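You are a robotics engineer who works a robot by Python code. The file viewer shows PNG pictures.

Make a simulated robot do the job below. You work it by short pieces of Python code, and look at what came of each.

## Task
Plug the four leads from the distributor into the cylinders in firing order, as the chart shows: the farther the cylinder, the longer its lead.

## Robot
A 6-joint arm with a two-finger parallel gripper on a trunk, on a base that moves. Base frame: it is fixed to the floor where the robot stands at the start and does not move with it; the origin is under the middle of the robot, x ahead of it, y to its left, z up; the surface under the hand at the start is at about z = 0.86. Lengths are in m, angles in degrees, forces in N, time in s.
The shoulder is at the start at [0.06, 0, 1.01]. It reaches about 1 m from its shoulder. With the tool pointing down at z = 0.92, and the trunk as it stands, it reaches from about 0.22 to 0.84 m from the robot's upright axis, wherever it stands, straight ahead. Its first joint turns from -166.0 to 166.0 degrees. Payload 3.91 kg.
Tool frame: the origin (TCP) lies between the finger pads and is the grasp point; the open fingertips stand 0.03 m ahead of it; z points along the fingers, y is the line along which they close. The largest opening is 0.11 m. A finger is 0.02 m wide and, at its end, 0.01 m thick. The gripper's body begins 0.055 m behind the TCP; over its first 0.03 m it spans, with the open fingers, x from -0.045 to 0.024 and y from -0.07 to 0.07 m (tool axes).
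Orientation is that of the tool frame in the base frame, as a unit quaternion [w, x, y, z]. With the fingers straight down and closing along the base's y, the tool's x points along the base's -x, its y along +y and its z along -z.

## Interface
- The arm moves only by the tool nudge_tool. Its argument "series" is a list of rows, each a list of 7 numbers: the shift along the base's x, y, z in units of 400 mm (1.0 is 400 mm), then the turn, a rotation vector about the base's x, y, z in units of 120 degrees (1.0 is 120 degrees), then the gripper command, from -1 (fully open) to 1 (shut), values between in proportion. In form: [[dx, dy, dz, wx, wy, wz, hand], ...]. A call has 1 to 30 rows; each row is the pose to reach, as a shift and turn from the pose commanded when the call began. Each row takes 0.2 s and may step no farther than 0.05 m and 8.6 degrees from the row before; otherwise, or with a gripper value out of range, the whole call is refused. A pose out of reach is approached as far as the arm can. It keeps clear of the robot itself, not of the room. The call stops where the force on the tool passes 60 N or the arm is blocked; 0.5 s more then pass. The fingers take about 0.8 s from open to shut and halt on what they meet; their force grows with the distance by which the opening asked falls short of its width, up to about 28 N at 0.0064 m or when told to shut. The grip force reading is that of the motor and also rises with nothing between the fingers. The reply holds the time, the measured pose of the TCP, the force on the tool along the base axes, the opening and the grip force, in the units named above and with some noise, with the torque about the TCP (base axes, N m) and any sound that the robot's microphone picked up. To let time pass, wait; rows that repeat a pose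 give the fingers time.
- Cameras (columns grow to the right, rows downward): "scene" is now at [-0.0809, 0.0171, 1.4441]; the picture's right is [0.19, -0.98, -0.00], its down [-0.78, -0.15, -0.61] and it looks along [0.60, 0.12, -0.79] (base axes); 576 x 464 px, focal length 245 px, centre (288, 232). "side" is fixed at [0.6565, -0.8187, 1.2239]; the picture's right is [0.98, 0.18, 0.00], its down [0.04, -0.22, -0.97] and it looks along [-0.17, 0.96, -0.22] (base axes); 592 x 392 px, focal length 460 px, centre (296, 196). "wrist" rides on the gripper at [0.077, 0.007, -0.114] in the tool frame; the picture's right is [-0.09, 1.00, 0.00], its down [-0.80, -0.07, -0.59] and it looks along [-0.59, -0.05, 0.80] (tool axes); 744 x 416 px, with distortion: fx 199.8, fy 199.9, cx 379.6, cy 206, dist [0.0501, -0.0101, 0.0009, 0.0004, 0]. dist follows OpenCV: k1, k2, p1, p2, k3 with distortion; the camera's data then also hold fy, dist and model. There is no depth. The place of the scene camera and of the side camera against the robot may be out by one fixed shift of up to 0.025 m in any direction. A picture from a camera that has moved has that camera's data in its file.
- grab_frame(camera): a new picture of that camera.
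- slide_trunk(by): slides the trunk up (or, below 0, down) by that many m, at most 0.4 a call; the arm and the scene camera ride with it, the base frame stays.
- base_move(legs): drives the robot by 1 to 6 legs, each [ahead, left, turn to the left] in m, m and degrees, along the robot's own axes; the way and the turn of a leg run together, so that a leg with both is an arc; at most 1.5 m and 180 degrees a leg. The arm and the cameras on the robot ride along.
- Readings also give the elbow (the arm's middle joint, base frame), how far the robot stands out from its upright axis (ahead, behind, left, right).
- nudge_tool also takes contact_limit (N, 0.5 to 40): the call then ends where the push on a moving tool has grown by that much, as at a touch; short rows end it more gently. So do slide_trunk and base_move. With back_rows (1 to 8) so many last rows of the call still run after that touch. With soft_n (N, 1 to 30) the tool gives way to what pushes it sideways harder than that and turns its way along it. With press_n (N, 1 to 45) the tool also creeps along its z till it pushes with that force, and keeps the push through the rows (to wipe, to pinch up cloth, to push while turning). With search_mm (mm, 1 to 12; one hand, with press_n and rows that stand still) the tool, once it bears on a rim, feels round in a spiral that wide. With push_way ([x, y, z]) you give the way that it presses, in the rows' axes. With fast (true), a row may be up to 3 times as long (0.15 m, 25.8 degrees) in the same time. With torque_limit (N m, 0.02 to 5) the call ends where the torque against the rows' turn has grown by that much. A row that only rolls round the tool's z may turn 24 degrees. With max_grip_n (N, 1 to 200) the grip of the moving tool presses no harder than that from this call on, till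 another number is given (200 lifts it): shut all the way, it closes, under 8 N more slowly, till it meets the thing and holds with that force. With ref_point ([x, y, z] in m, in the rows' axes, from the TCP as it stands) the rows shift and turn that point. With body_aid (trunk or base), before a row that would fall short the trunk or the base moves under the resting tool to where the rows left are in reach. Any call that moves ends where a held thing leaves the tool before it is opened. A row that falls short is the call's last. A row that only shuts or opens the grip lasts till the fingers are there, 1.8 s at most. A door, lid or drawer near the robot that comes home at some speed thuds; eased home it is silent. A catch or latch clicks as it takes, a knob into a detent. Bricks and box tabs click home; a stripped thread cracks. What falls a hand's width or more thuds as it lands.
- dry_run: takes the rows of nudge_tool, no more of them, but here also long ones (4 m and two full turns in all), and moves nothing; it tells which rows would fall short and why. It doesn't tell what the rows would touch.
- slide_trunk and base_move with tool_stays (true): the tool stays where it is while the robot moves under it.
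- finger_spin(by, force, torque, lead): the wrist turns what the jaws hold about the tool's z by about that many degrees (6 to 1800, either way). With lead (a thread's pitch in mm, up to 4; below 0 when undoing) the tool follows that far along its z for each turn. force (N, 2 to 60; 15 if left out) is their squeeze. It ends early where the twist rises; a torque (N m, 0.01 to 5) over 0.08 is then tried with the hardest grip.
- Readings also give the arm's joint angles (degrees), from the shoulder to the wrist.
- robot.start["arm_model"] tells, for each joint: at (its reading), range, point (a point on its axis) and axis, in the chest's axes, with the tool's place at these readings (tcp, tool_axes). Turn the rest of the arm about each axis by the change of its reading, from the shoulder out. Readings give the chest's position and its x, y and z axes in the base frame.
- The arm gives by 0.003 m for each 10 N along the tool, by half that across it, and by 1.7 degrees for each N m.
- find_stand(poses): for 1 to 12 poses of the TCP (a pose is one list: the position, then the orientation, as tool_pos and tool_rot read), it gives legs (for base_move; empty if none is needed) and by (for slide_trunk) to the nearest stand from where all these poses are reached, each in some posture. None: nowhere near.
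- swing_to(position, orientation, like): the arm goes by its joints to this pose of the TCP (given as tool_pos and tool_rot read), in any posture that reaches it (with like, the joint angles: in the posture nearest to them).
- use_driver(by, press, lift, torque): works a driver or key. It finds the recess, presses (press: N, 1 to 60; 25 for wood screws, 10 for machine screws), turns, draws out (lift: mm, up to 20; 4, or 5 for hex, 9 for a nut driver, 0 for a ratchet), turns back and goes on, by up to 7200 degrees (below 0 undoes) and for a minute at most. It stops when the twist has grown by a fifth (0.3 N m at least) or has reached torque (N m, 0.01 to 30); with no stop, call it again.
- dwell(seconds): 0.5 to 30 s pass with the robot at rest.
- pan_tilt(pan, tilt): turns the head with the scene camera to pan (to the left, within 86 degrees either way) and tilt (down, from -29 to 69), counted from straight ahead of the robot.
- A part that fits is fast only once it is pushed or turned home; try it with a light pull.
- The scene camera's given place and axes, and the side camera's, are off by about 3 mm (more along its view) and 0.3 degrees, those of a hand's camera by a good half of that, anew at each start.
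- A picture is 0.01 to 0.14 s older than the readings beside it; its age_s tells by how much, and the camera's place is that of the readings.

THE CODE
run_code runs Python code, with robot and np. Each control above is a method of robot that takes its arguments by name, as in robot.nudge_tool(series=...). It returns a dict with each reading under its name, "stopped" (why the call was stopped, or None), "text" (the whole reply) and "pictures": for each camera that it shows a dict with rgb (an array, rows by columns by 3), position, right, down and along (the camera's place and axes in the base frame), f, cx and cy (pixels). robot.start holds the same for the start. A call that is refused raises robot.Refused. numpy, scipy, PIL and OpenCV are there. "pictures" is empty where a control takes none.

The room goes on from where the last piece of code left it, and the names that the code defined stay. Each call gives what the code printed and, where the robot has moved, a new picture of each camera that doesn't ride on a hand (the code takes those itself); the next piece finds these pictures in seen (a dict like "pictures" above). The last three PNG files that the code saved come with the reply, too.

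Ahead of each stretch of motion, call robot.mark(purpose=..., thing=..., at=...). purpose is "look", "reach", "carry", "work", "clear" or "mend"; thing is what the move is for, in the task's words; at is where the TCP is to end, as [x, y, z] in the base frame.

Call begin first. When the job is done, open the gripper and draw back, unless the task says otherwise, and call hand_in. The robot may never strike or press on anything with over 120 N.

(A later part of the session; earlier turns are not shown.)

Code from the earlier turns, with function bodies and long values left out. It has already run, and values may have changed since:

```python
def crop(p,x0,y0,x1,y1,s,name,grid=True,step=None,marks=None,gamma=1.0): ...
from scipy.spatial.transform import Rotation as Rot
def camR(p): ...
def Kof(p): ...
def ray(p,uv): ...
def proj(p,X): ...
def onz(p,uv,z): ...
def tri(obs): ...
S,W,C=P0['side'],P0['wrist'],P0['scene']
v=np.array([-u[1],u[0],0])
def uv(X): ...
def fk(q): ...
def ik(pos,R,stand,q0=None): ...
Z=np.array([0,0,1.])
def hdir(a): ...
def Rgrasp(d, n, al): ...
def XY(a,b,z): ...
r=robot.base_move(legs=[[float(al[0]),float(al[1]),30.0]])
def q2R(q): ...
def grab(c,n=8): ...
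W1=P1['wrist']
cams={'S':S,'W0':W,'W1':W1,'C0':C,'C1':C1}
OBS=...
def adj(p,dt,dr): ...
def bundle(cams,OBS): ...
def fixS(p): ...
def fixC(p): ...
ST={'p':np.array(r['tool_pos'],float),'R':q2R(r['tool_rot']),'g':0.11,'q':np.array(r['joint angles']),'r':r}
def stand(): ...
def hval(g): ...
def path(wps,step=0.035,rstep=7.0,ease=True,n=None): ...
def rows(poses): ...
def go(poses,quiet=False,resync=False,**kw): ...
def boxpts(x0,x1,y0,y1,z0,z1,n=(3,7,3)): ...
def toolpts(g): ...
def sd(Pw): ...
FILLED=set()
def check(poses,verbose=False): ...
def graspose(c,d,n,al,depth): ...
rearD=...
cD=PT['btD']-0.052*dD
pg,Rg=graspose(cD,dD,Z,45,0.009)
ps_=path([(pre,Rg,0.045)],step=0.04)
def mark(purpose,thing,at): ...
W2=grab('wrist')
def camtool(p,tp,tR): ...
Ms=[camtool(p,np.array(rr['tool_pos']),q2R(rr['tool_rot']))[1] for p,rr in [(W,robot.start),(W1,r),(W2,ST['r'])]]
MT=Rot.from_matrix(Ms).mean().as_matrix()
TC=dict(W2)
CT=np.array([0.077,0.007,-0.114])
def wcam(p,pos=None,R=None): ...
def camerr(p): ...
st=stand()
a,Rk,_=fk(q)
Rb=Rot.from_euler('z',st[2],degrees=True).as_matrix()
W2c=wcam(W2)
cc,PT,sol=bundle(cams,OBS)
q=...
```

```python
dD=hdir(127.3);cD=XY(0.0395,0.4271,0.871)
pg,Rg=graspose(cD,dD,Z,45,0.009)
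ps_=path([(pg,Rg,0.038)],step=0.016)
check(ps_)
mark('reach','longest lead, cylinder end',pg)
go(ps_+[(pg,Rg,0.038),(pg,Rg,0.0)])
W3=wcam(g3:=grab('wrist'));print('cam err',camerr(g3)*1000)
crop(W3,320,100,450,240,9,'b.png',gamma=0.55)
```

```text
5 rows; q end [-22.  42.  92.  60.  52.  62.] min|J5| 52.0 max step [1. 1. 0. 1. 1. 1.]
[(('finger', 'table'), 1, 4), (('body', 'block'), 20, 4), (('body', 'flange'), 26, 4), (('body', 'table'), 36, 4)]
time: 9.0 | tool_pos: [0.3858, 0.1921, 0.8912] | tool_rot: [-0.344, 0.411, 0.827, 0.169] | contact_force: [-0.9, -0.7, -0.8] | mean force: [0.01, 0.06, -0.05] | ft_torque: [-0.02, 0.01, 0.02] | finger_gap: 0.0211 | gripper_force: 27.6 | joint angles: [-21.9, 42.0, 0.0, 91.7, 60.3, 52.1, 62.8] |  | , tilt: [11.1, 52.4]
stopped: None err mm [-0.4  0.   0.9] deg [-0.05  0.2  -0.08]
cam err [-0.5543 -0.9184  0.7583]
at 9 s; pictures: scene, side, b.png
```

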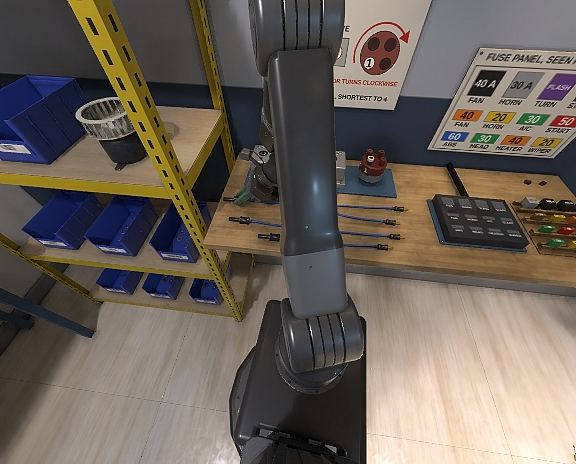

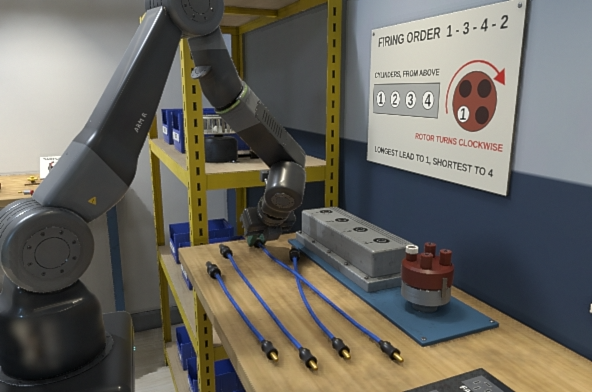

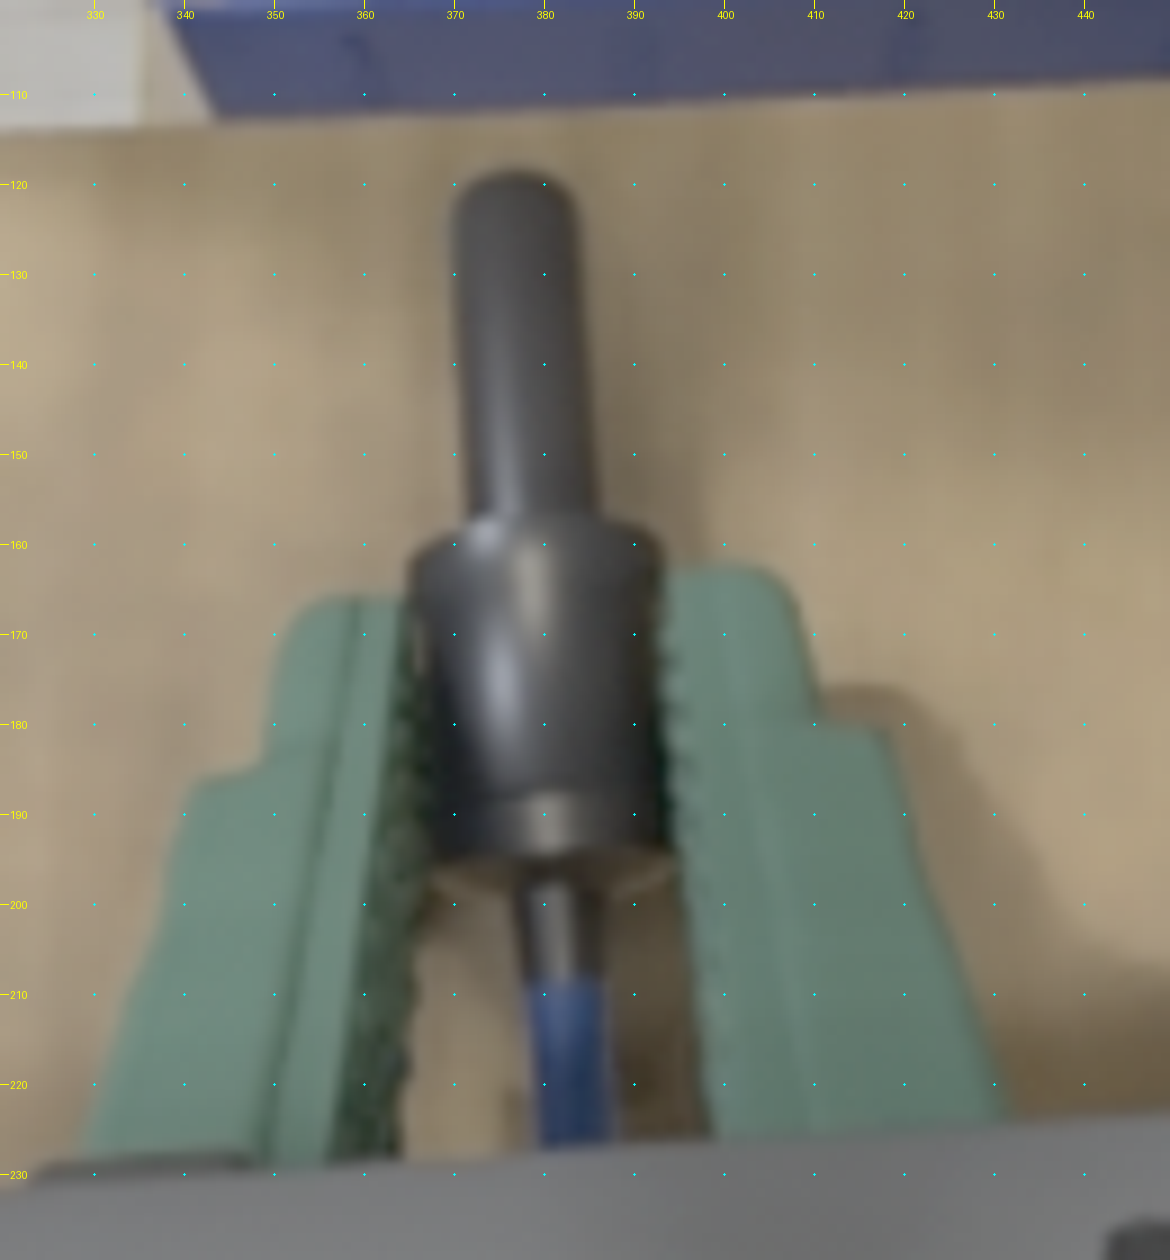

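```python
for a,b in [((381.4,124.8),(376.6,118.6)),((385.7,196.8),(382.2,208.3))]:
    print(tri([(W2c,np.array(a)),(W3,np.array(b))]))
for z in [0.868,0.871,0.874]:
    print(z,[np.linalg.norm(onz(p,a,z)-onz(p,b,z)) for p,a,b in [(W2c,(381.4,124.8),(385.7,196.8)),(W3,(376.6,118.6),(382.2,208.3))]])
def totool(X): return ST['R'].T@(X-ST['p'])
tipT=totool(onz(W3,(376.6,119.0),0.871));rearT=totool(onz(W3,(382.2,208.3),0.871));frontT=totool(onz(W3,(379,161),0.871))
dT=tipT-rearT;print(tipT,rearT,frontT,np.linalg.norm(dT),np.linalg.norm(frontT-tipT));dT/=np.linalg.norm(dT);print(dT)
def Rpt(phi,th,al=45):
    t=np.radians(th);return Rgrasp(np.cos(t)*hdir(phi)-np.sin(t)*Z,np.sin(t)*hdir(phi)+np.cos(t)*Z,al)
def tipat(X,R,g=0.0): return (X-R@tipT,R,g)
Ri=Rpt(200,90)
hole=PT['c1'].copy()
wp=[(ST['p']+0.04*Z,Rpt(128,4),0.0),(XY(0.065,0.41,1.0),Rpt(160,42),0.0),tipat(hole+0.035*Z-0.035*v,Rpt(195,84)),tipat(hole+0.012*Z,Ri)]
ps_=path(wp,step=0.025,rstep=6.5)
check(ps_,True)
print([np.round(uv(p+R@tipT),3) for p,R,g in ps_])
```

```text
(array([0.3545, 0.2358, 0.897 ]), [array([ 0.5, -0.4]), array([-0.7,  0.6])])
(array([0.3873, 0.1904, 0.852 ]), [array([0., 0.]), array([-0., -0.])])
0.868 [np.float64(0.07590769606942385), np.float64(0.07680673435676771)]
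0.871 [np.float64(0.07472986879408926), np.float64(0.07534227673239428)]
0.874 [np.float64(0.07355204151875468), np.float64(0.07387781910802099)]
[0.0361 0.0006 0.0634] [-0.0169  0.0006  0.0104] [0.0104 0.0004 0.0377] 0.07498984716803041 0.036328090194255154
[0.7071 0.0007 0.7071]
0 [0.0536 0.428  0.8986] [-22.  41.  91.  59.  52.  64.] 0.0
1 [0.0536 0.428  0.9164] [-23.  39.  91.  56.  53.  69.] 0.0
2 [0.0537 0.4276 0.9396] [-25.  36.  90.  49.  53.  76.] 0.0
3 [0.0546 0.4254 0.9538] [-28.  34.  89.  41.  55.  82.] 0.0
4 [0.0557 0.4226 0.9632] [-30.  33.  88.  34.  57.  85.] 0.0
5 [0.057  0.4197 0.9706] [-32.  32.  87.  28.  59.  87.] 0.0
6 [0.0584 0.4169 0.977 ] [-34.  31.  87.  22.  61.  88.] 0.0
7 [0.06   0.4143 0.9829] [-36.  31.  86.  17.  62.  89.] 0.0
8 [0.0617 0.412  0.9887] [-38.  30.  86.  12.  64.  89.] 0.0
9 [0.0636 0.4104 0.995 ] [-40.  29.  87.   7.  64.  89.] 0.0
10 [0.0657 0.4103 1.0023] [-42.  28.  88.   2.  63.  90.] 0.0
11 [0.0686 0.4151 1.01  ] [-43.  28.  89.  -3.  63.  89.] 0.0
12 [0.0721 0.4244 1.0176] [-44.  27.  89.  -9.  62.  89.] 0.0
13 [0.0758 0.4368 1.0249] [-45.  27.  90. -14.  60.  88.] 0.0
14 [0.0797 0.4516 1.0317] [-45.  27.  90. -20.  58.  87.] 0.0
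15 [0.0835 0.4683 1.038 ] [-45.  27.  91. -25.  56.  87.] 0.0
16 [0.0869 0.4864 1.0434] [-44.  28.  91. -31.  53.  86.] 0.0
17 [0.0897 0.5057 1.0478] [-43.  29.  92. -38.  50.  86.] 0.0
18 [0.0915 0.5256 1.0504] [-42.  30.  93. -45.  46.  87.] 0.0
19 [0.0917 0.5454 1.0455] [-40.  31.  94. -54.  41.  91.] 0.0
20 [0.0913 0.5573 1.0323] [-39.  33.  96. -62.  37.  96.] 0.0
21 [0.091  0.5629 1.0262] [-38.  34.  96. -66.  35.  99.] 0.0
22 rows; q end [-38.  34.  96. -66.  35.  99.] min|J5| 35.0 max step [2. 3. 2. 9. 5. 8.]
[(('finger', 'table'), 9, 0), (('body', 'block'), 21, 0), (('cam', 'post'), 30, 13), (('body', 'flange'), 33, 0)]
[array([-0.016,  0.424,  0.879]), array([-0.016,  0.424,  0.895]), array([-0.014,  0.422,  0.913]), array([-0.01 ,  0.416,  0.921]), array([-0.005,  0.41 ,  0.925]), array([0.   , 0.404, 0.928]), array([0.007, 0.398, 0.929]), array([0.013, 0.393, 0.931]), array([0.02 , 0.389, 0.933]), array([0.028, 0.387, 0.936]), array([0.035, 0.388, 0.94 ]), array([0.043, 0.395, 0.945]), array([0.051, 0.407, 0.95 ]), array([0.06 , 0.423, 0.955]), array([0.068, 0.441, 0.96 ]), array([0.076, 0.462, 0.966]), array([0.083, 0.485, 0.971]), array([0.089, 0.509, 0.975]), array([0.094, 0.534, 0.978]), array([0.095, 0.56 , 0.974]), array([0.095, 0.575, 0.962]), array([0.095, 0.582, 0.956])]
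at 9 s; pictures: none, as the robot has not moved
```

```python
mark('carry','longest lead, cylinder end, to cylinder 1',tipat(hole-0.036*Z,Ri)[0])
go(ps_)
W4=wcam(g4:=grab('wrist'));print('cam err',camerr(g4)*1000);S4=fixS(grab('side'))
def tow(T): return ST['p']+ST['R']@T
crop(W4,310,70,450,230,8,'a.png',gamma=0.6,marks=list(proj(W4,[tow(tipT),tow(frontT),tow(rearT),hole])))
crop(S4,290,150,380,235,12,'b.png',gamma=0.7,marks=list(proj(S4,[tow(tipT),tow(frontT),tow(rearT),hole])))
crop(S4,190,100,480,390,4,'c.png')
```

```text
time: 14.2 | tool_pos: [0.5158, 0.236, 1.0253] | tool_rot: [0.377, -0.161, 0.91, 0.065] | contact_force: [-0.4, 1.2, -0.3] | ft_torque: [0.0, 0.04, 0.01] | finger_gap: 0.0211 | gripper_force: 28.2 | joint angles: [-38.3, 33.4, 0.0, 96.6, -65.8, 35.1, 99.1] |  | , tilt: [11.1, 52.4]
stopped: None err mm [-3.5  0.5 -0.9] deg [-0.17 -0.04 -0.01]
cam err [-3.855   0.3047 -0.0324]
at 14 s; pictures: scene, side, a.png, b.png, c.png
```

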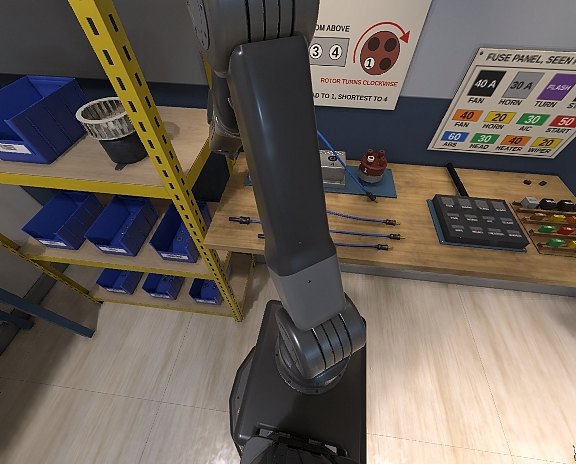

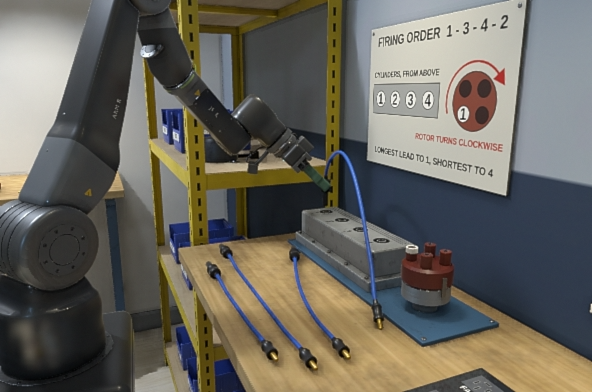

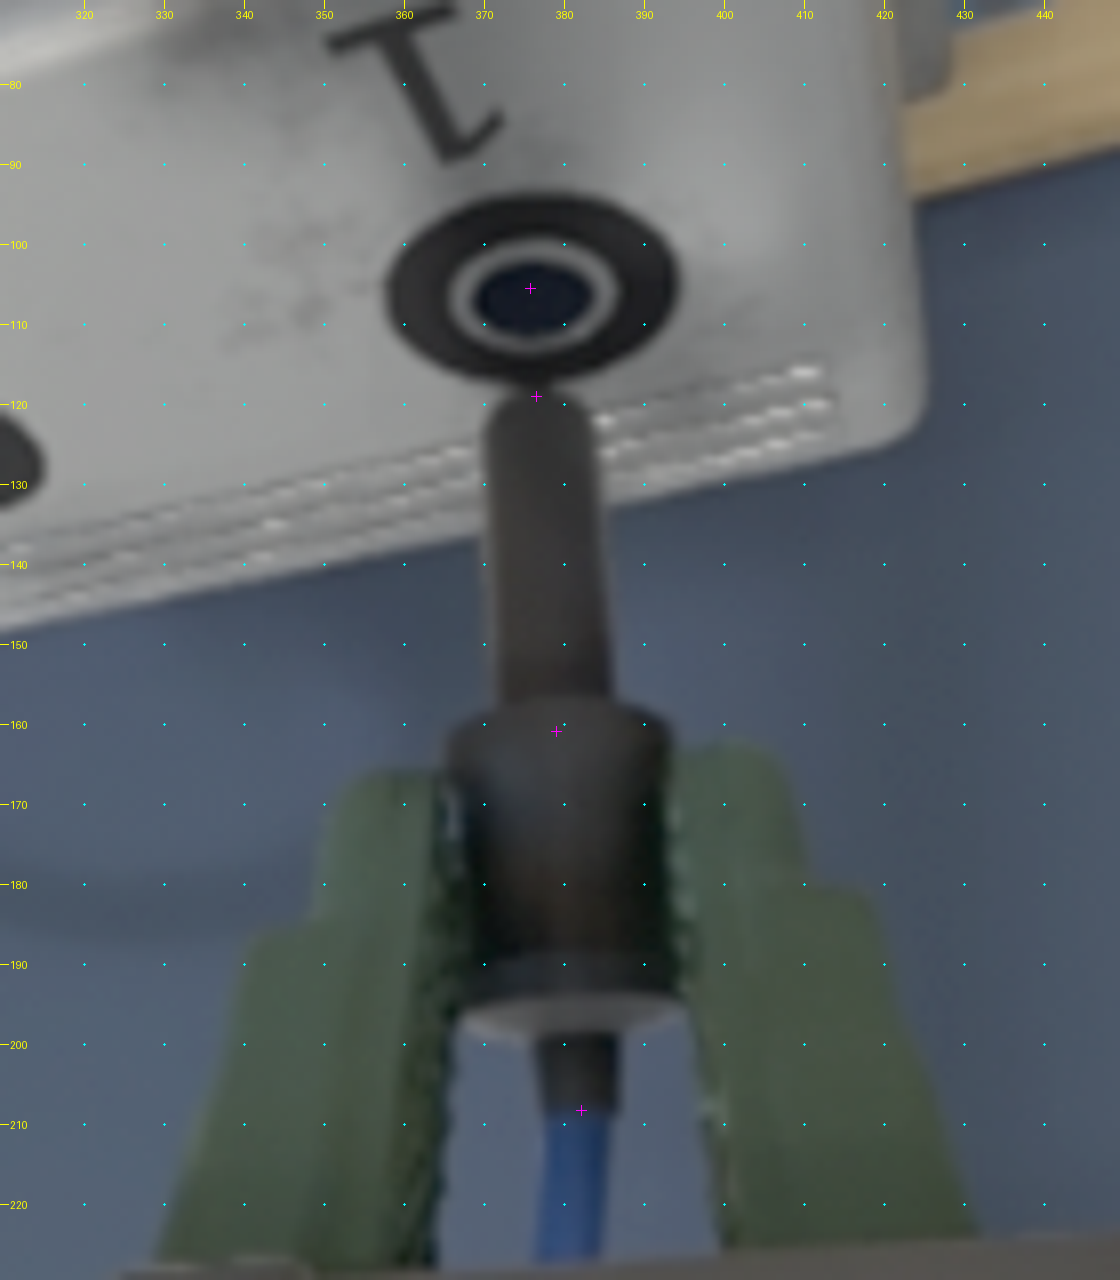

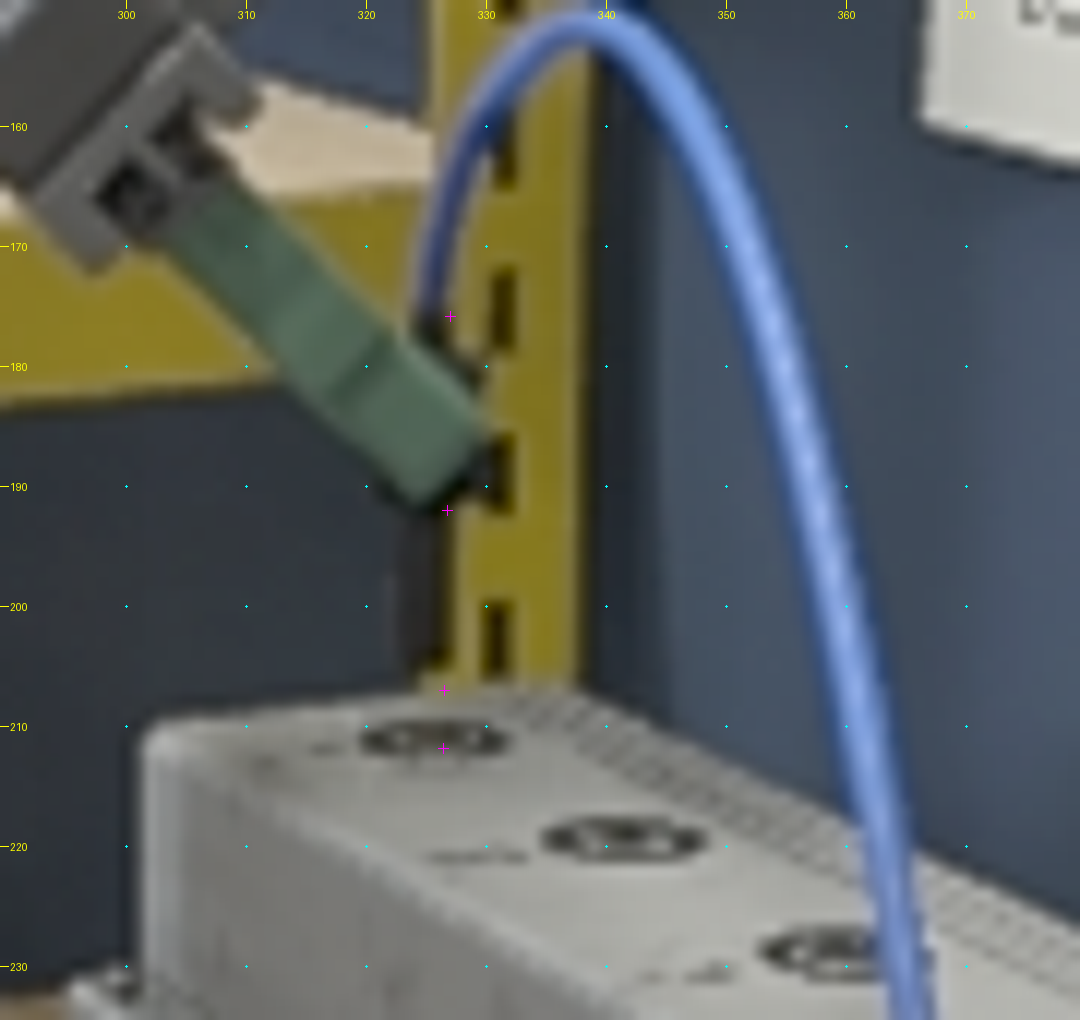

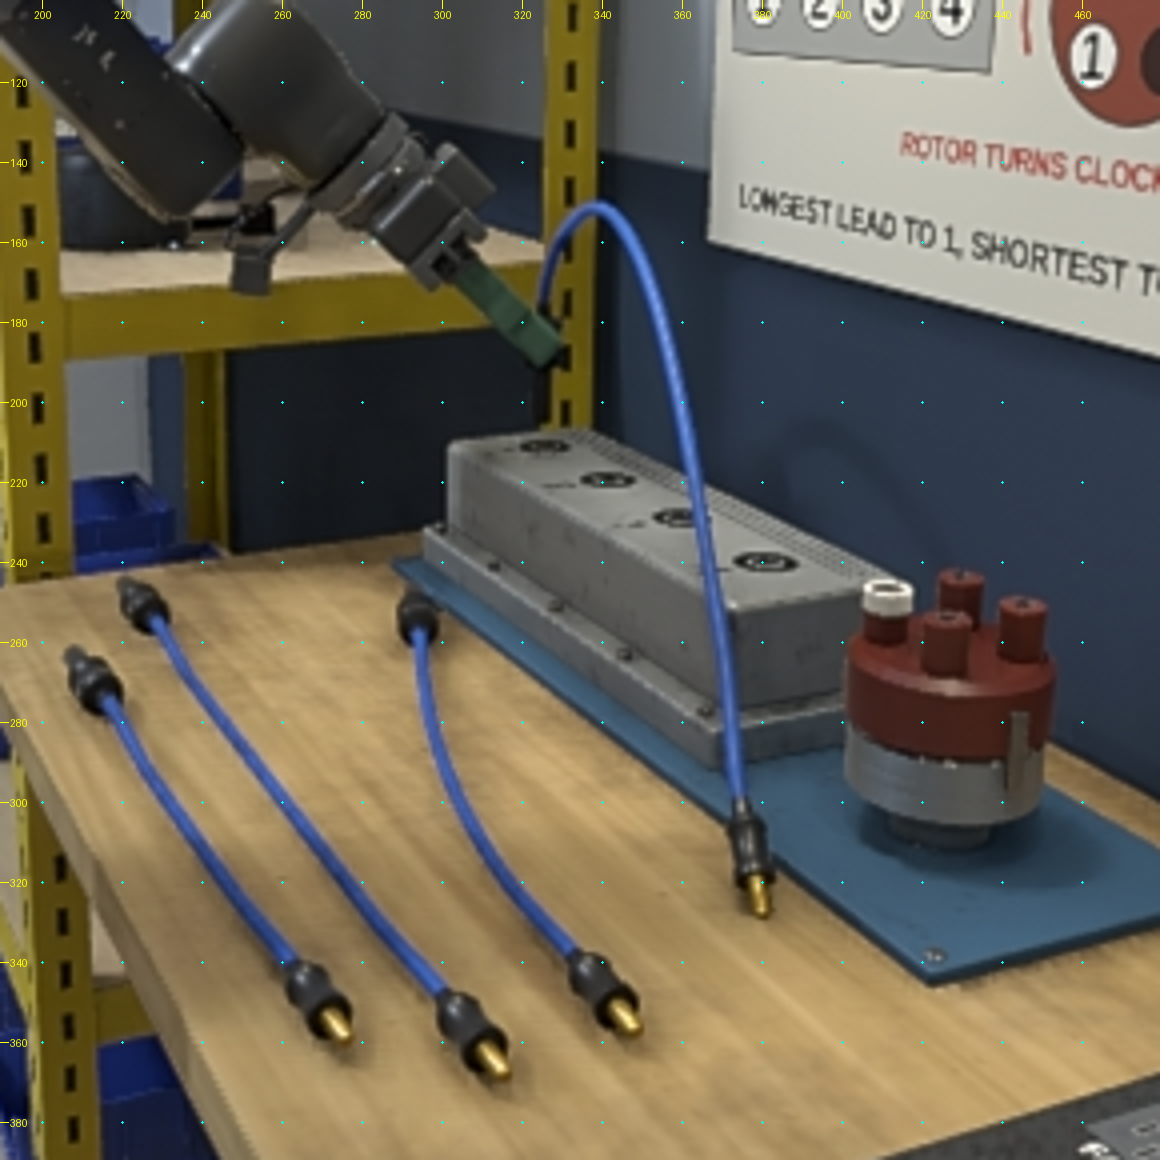

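```python
p0=ST['p']+0.0018*hdir(20)
ps_=[(p0-dz*Z,Ri,0.0) for dz in [0.005,0.010,0.015,0.02,0.025,0.03,0.035,0.04,0.044,0.047,0.05]]
mark('work','longest lead into cylinder 1',ps_[-1][0])
r=go(ps_,contact_limit=18)
print(r['text'])
W5=wcam(g5:=grab('wrist'));print('cam err',camerr(g5)*1000);S5=fixS(grab('side'))
crop(W5,310,100,450,230,8,'a.png',gamma=0.6,marks=list(proj(W5,[tow(tipT),tow(frontT),tow(rearT),hole])))
crop(S5,290,150,380,235,12,'b.png',gamma=0.7)
```

```text
time: 16.9 | tool_pos: [0.5181, 0.2358, 0.9827] | tool_rot: [0.38, -0.162, 0.908, 0.066] | contact_force: [-1.7, -2.5, 11.1] | ft_torque: [-0.06, -0.1, -0.08] | finger_gap: 0.0211 | gripper_force: 27.7 | joint angles: [-36.8, 37.8, 0.0, 99.1, -76.7, 32.1, 110.7] |  | , tilt: [11.1, 52.4]
stopped: None err mm [-2.9 -0.3  6.5] deg [-0.04 -0.43  0.15]
time: 16.9
tool_pos: [0.5181, 0.2358, 0.9827]
tool_rot: [0.38, -0.162, 0.908, 0.066]
contact_force: [-1.7, -2.5, 11.1]
ft_torque: [-0.06, -0.1, -0.08]
finger_gap: 0.0211
gripper_force: 27.7
joint angles: [-36.8, 37.8, 0.0, 99.1, -76.7, 32.1, 110.7]
elbow: [0.2649, -0.0411, 1.3793]
joints allow a turn about the tool's z of: [60.0, -280.0]
trunk travel left (down, up): [-0.425, 0.115]
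robot x, y, heading: [0.1234, -0.278, 29.5]
stands out: [0.627, 0.28, 0.325, 0.28]
chest position: [0.1227, -0.2761, 1.0093]
chest axes: [[0.87, 0.4931, 0.0002], [-0.4931, 0.87, -0.0005], [-0.0004, 0.0003, 1.0]]
head pan, tilt: [11.1, 52.4]
cam err [-3.8464  0.1766  6.0801]
at 17 s; pictures: scene, side, a.png, b.png
```

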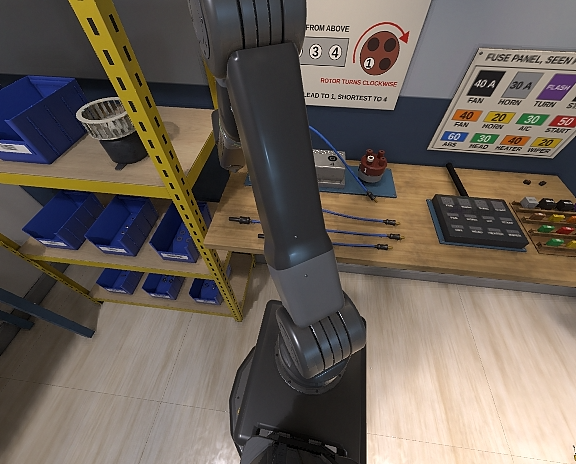

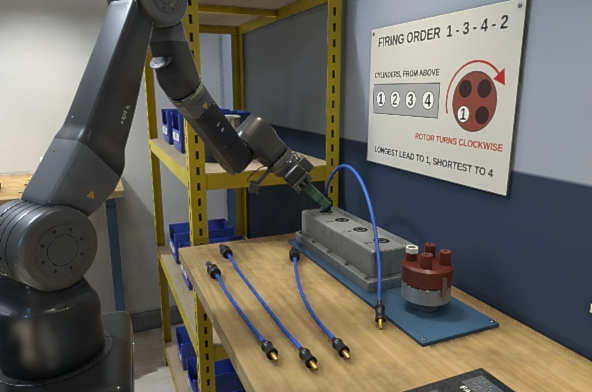

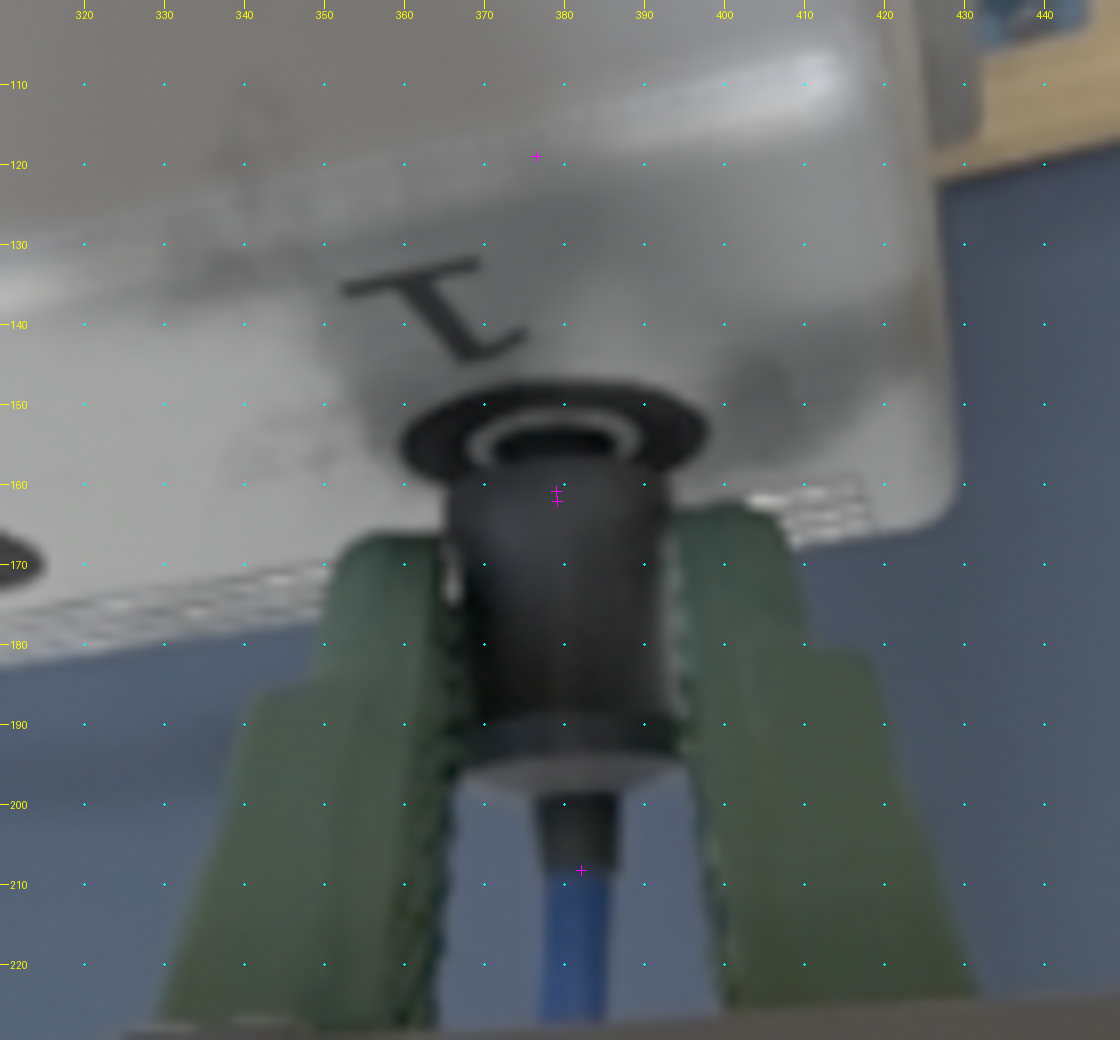

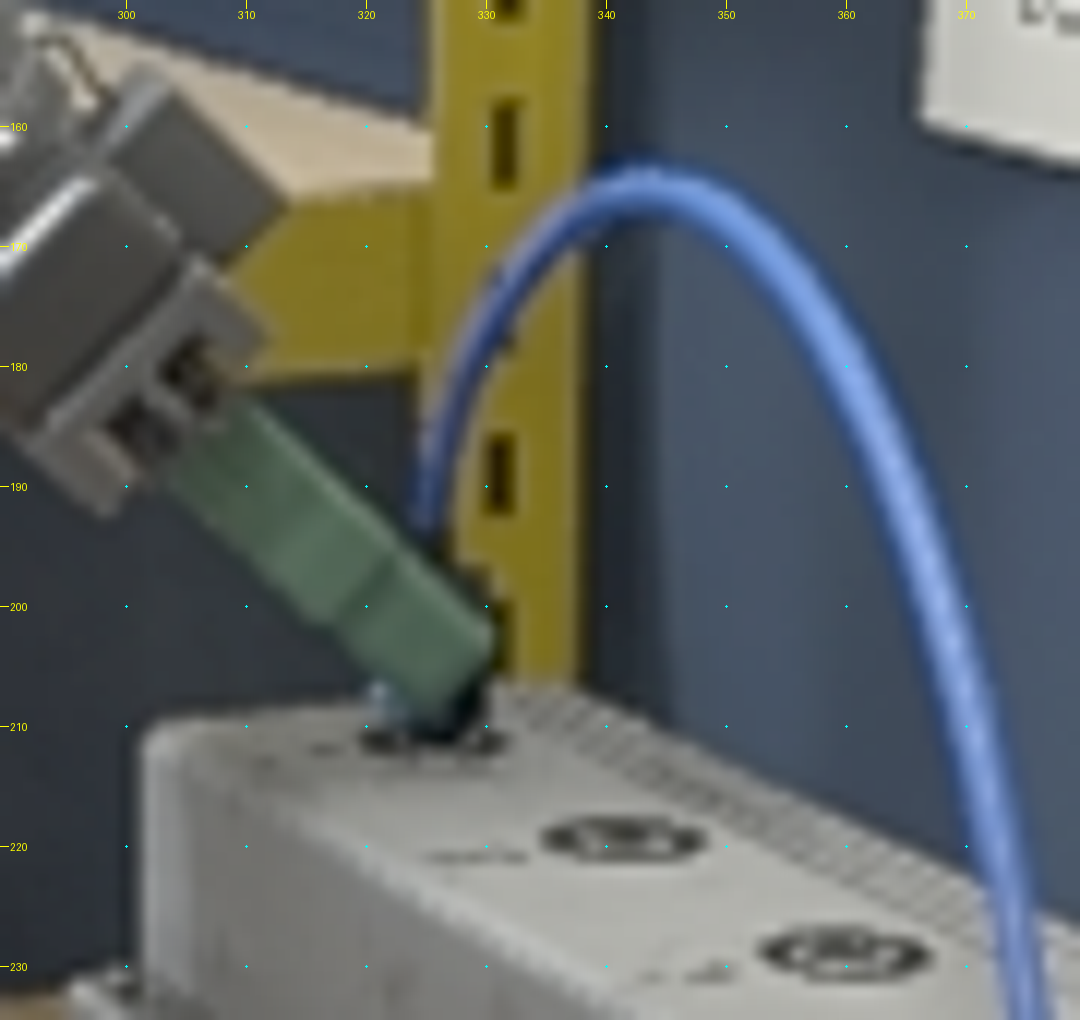

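```python
p1=ST['p'].copy()
ps_=[(p1-dz*Z,Ri,0.0) for dz in [0.002,0.004,0.006,0.008]]
r=go(ps_,contact_limit=16)
print(r['text'])
W5=wcam(g5:=grab('wrist'));print('cam err',camerr(g5)*1000)
crop(W5,310,100,450,230,8,'a.png',gamma=0.6,marks=list(proj(W5,[tow(tipT),tow(frontT),tow(rearT)])))
```

```text
time: 18.1 | tool_pos: [0.5187, 0.2367, 0.9766] | tool_rot: [0.381, -0.161, 0.908, 0.066] | contact_force: [-3.7, -0.9, 14.3] | ft_torque: [0.0, -0.14, -0.05] | finger_gap: 0.0211 | gripper_force: 27.7 | joint angles: [-36.5, 38.4, 0.0, 99.7, -78.9, 31.5, 112.9] |  | , tilt: [11.1, 52.4] | heard: snap
stopped: None err mm [-2.3  0.6  8.4] deg [ 0.02 -0.52  0.04]
time: 18.1
tool_pos: [0.5187, 0.2367, 0.9766]
tool_rot: [0.381, -0.161, 0.908, 0.066]
contact_force: [-3.7, -0.9, 14.3]
ft_torque: [0.0, -0.14, -0.05]
finger_gap: 0.0211
gripper_force: 27.7
joint angles: [-36.5, 38.4, 0.0, 99.7, -78.9, 31.5, 112.9]
elbow: [0.268, -0.0363, 1.3784]
joints allow a turn about the tool's z of: [60.0, -280.0]
trunk travel left (down, up): [-0.425, 0.115]
robot x, y, heading: [0.1234, -0.2779, 29.6]
stands out: [0.627, 0.28, 0.325, 0.28]
chest position: [0.1225, -0.276, 1.0094]
chest axes: [[0.8699, 0.4933, 0.0005], [-0.4933, 0.8699, -0.0006], [-0.0007, 0.0003, 1.0]]
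head pan, tilt: [11.1, 52.4]
heard: snap
cam err [-3.9464 -1.0234  7.1801]
at 18 s; pictures: scene, side, a.png
```

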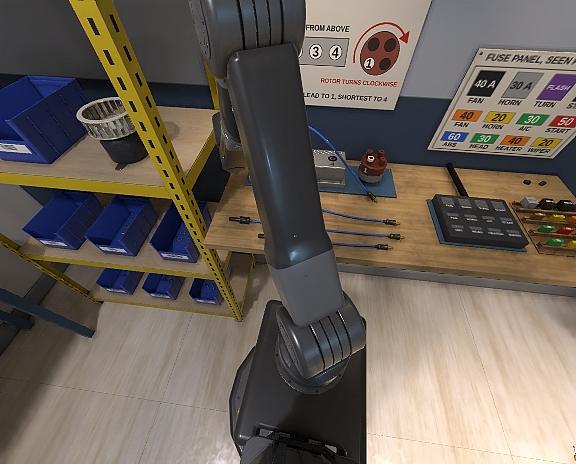

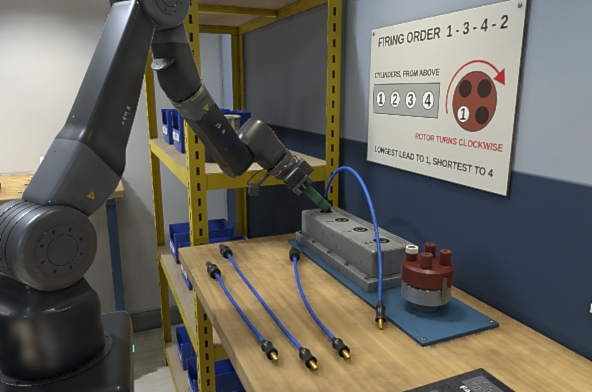

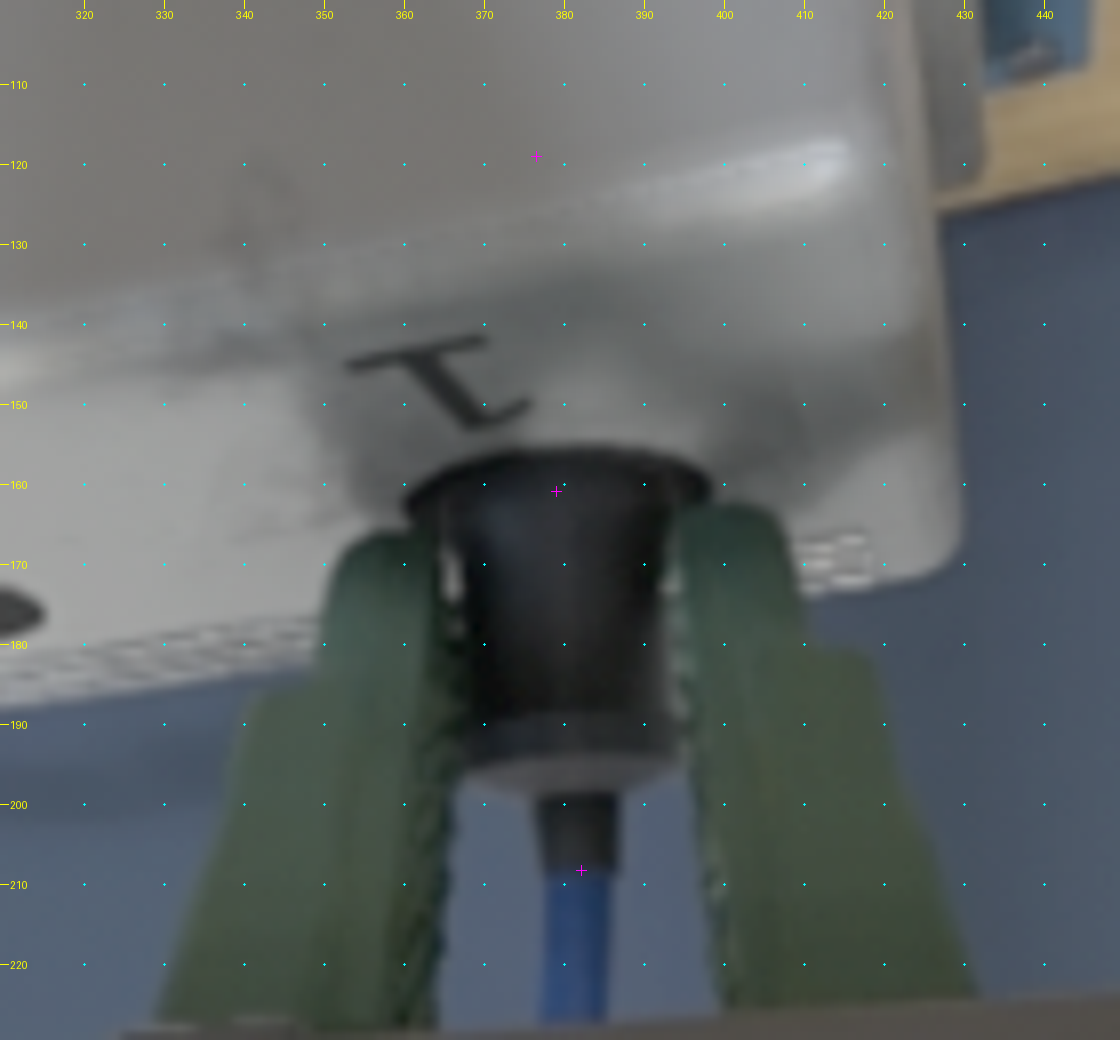

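```python
p1=ST['p'].copy()
mark('work','longest lead in cylinder 1, light pull',p1+0.008*Z)
r=go([(p1+dz*Z,Ri,0.0) for dz in [0.005,0.0105,0.0105,0.0105]])
W5=wcam(g5:=grab('wrist'));S5=fixS(grab('side'));C5=fixC(grab('scene'))
crop(W5,0,0,744,416,2,'a.png',step=50)
crop(S5,350,280,410,345,14,'b.png',gamma=0.7)
crop(C5,330,140,410,230,12,'c.png',gamma=0.7)
```

```text
time: 19.0 | tool_pos: [0.5189, 0.2359, 0.976] | tool_rot: [0.372, -0.163, 0.911, 0.066] | contact_force: [-3.7, 0.7, -7.0] | mean force: [-3.77, -0.29, -5.92] | ft_torque: [-0.03, 0.22, 0.03] | finger_gap: 0.0211 | gripper_force: 27.5 | joint angles: [-36.6, 38.0, 0.0, 99.3, -76.1, 31.3, 110.2] |  | , tilt: [11.1, 52.4]
stopped: None err mm [-2.1 -0.2 -2.7] deg [-0.26  0.53  0.26]
at 19 s; pictures: scene, side, a.png, b.png, c.png
```

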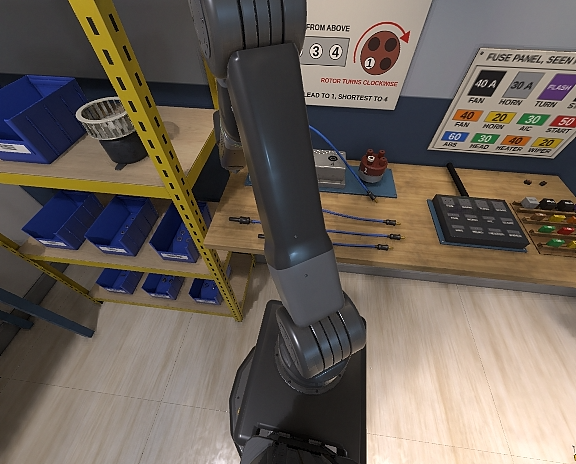

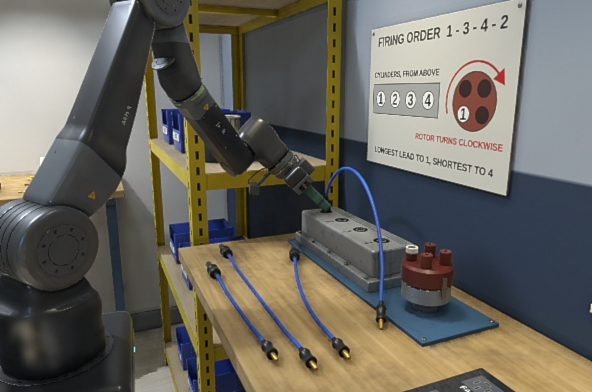

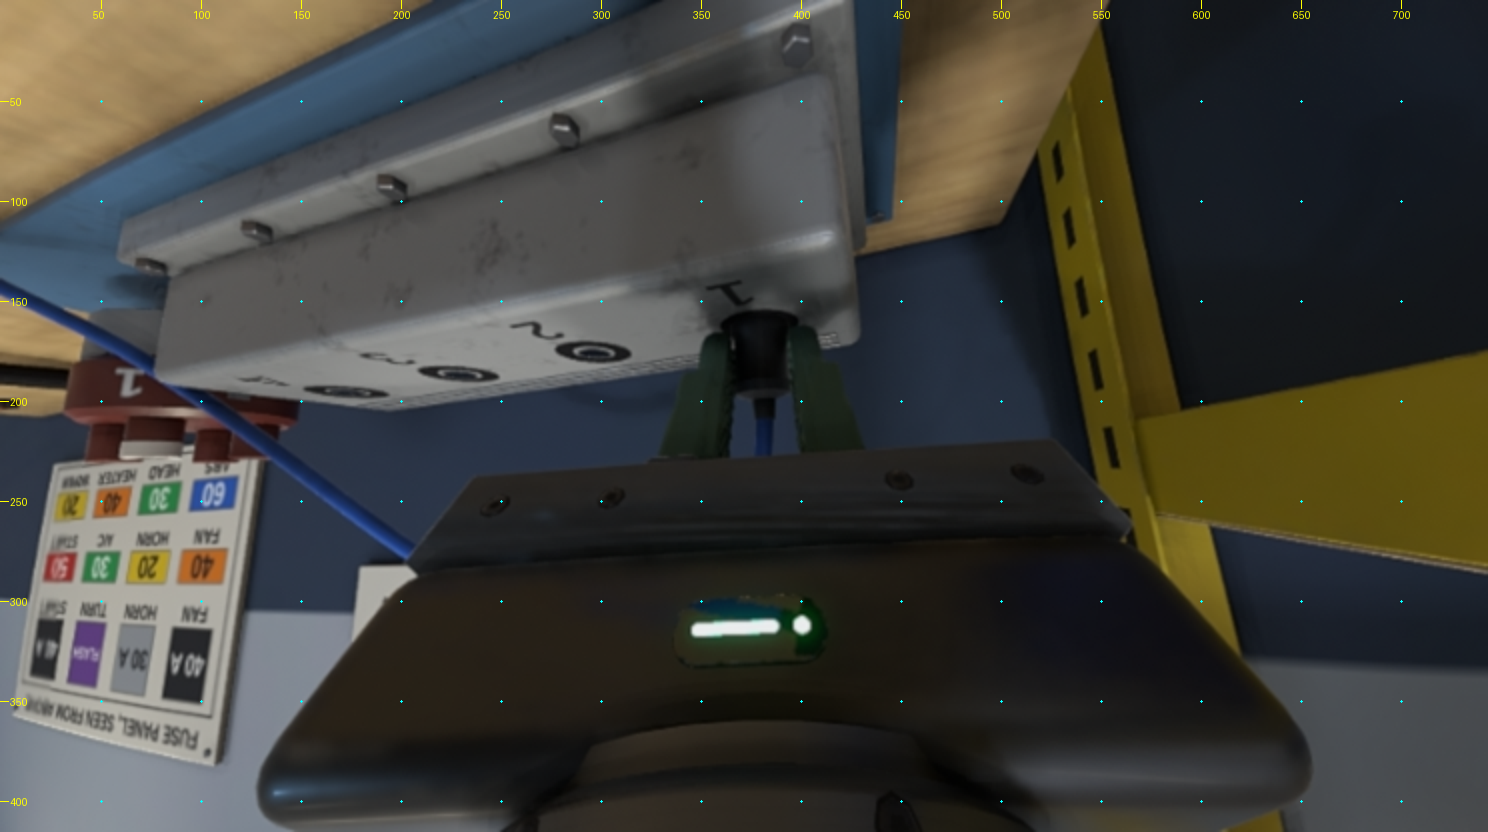

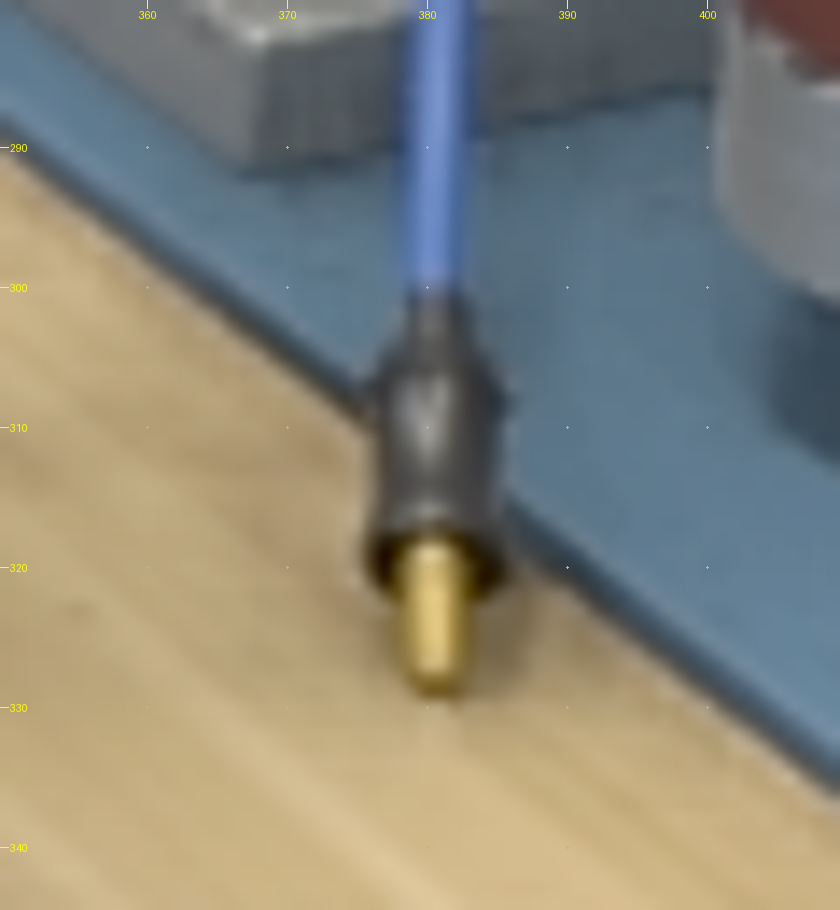

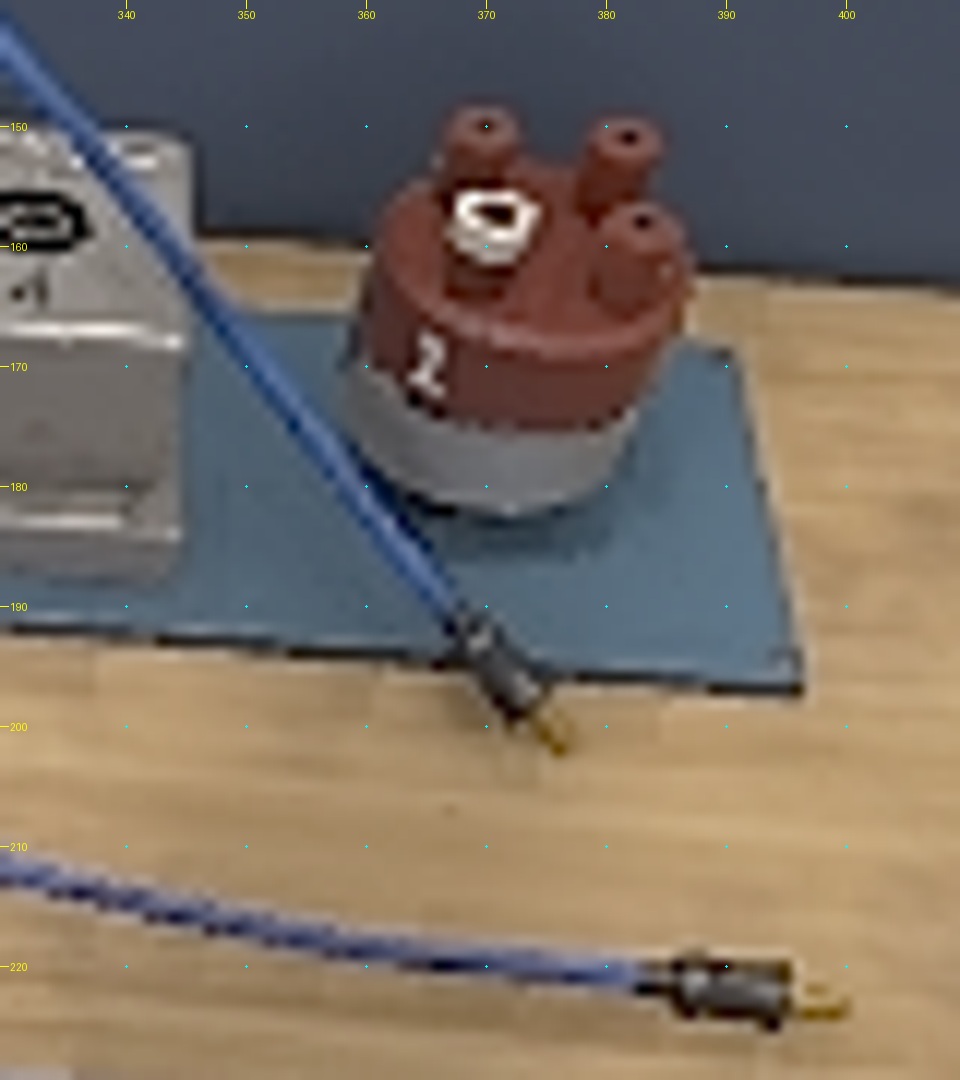

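```python
FILLED.add('c1')
Sb=cc['S'];Cb=cc['C1']
def useS(p): q=dict(Sb);q['rgb']=p['rgb'];return q
def useC(p): q=dict(Cb);q['rgb']=p['rgb'];return q
print(C5['position'],Cb['position'],C5['along'],Cb['along'])
print(proj(Cb,[PT[k] for k in ['t1','t2','t3','t4']]))
a=tri([(Sb,np.array((380.4,328.0))),(Cb,np.array((376.3,201.7)))]);b=tri([(Sb,np.array((380.5,300.3))),(Cb,np.array((367.3,190.5)))])
print(a,uv(a[0]));print(b,uv(b[0]))
d=a[0]-b[0];print(np.linalg.norm(d));d/=np.linalg.norm(d);print('az',np.degrees(np.arctan2(d[1],d[0])),'pitch',np.degrees(np.arcsin(-d[2])))
def bluemask(p):
    a=p['rgb'].astype(float);return (a[...,2]>1.45*a[...,0]+8)&(a[...,2]>1.35*a[...,1])&(a[...,2]>70)
def along_ray_match(pa,qa,pb,polyb):
    best=None
    pts=np.concatenate([np.linspace(polyb[i],polyb[i+1],40) for i in range(len(polyb)-1)])
    for q in pts:
        X,e=tri([(pa,np.array(qa,float)),(pb,q)]);s=np.linalg.norm(e[0])+np.linalg.norm(e[1])
        if best is None or s<best[0]:best=(s,X)
    return best[1]
polyS=[(380.5,300),(381.2,280),(380.5,260),(378,235),(373,205),(365,183),(355,171),(345,166)]
for q in [(360,180.5),(350,168.5),(340,155),(330,142.5),(321,131)]:
    print(q,uv(along_ray_match(Cb,q,Sb,np.array(polyS,float))))
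crop(S5,310,150,410,340,6,'a.png')
```

```text
[ 0.0419 -0.2908  1.4429] [ 0.0443 -0.2946  1.442 ] [ 0.4632  0.3963 -0.7927] [ 0.4622  0.3969 -0.793 ]
[[370.2429 156.9245]
 [382.5008 157.7138]
 [369.2171 149.7584]
 [381.302  150.5537]]
(array([ 0.6696, -0.1428,  0.8606]), [array([-0.3,  0.3]), array([ 0. , -0.2])]) [0.4893 0.4789 0.8606]
(array([ 0.6682, -0.1024,  0.8879]), [array([-0.5,  0.6]), array([ 0.1, -0.4])]) [0.4549 0.5001 0.8879]
0.048764056853232304
az -88.01800990908393 pitch 33.93859953689746
(360, 180.5) [0.4272 0.5194 0.9093]
(350, 168.5) [0.39   0.5406 0.9374]
(340, 155) [0.352  0.5573 0.9737]
(330, 142.5) [0.3158 0.571  1.0064]
(321, 131) [0.284  0.5733 1.041 ]
at 19 s; pictures: a.png
```

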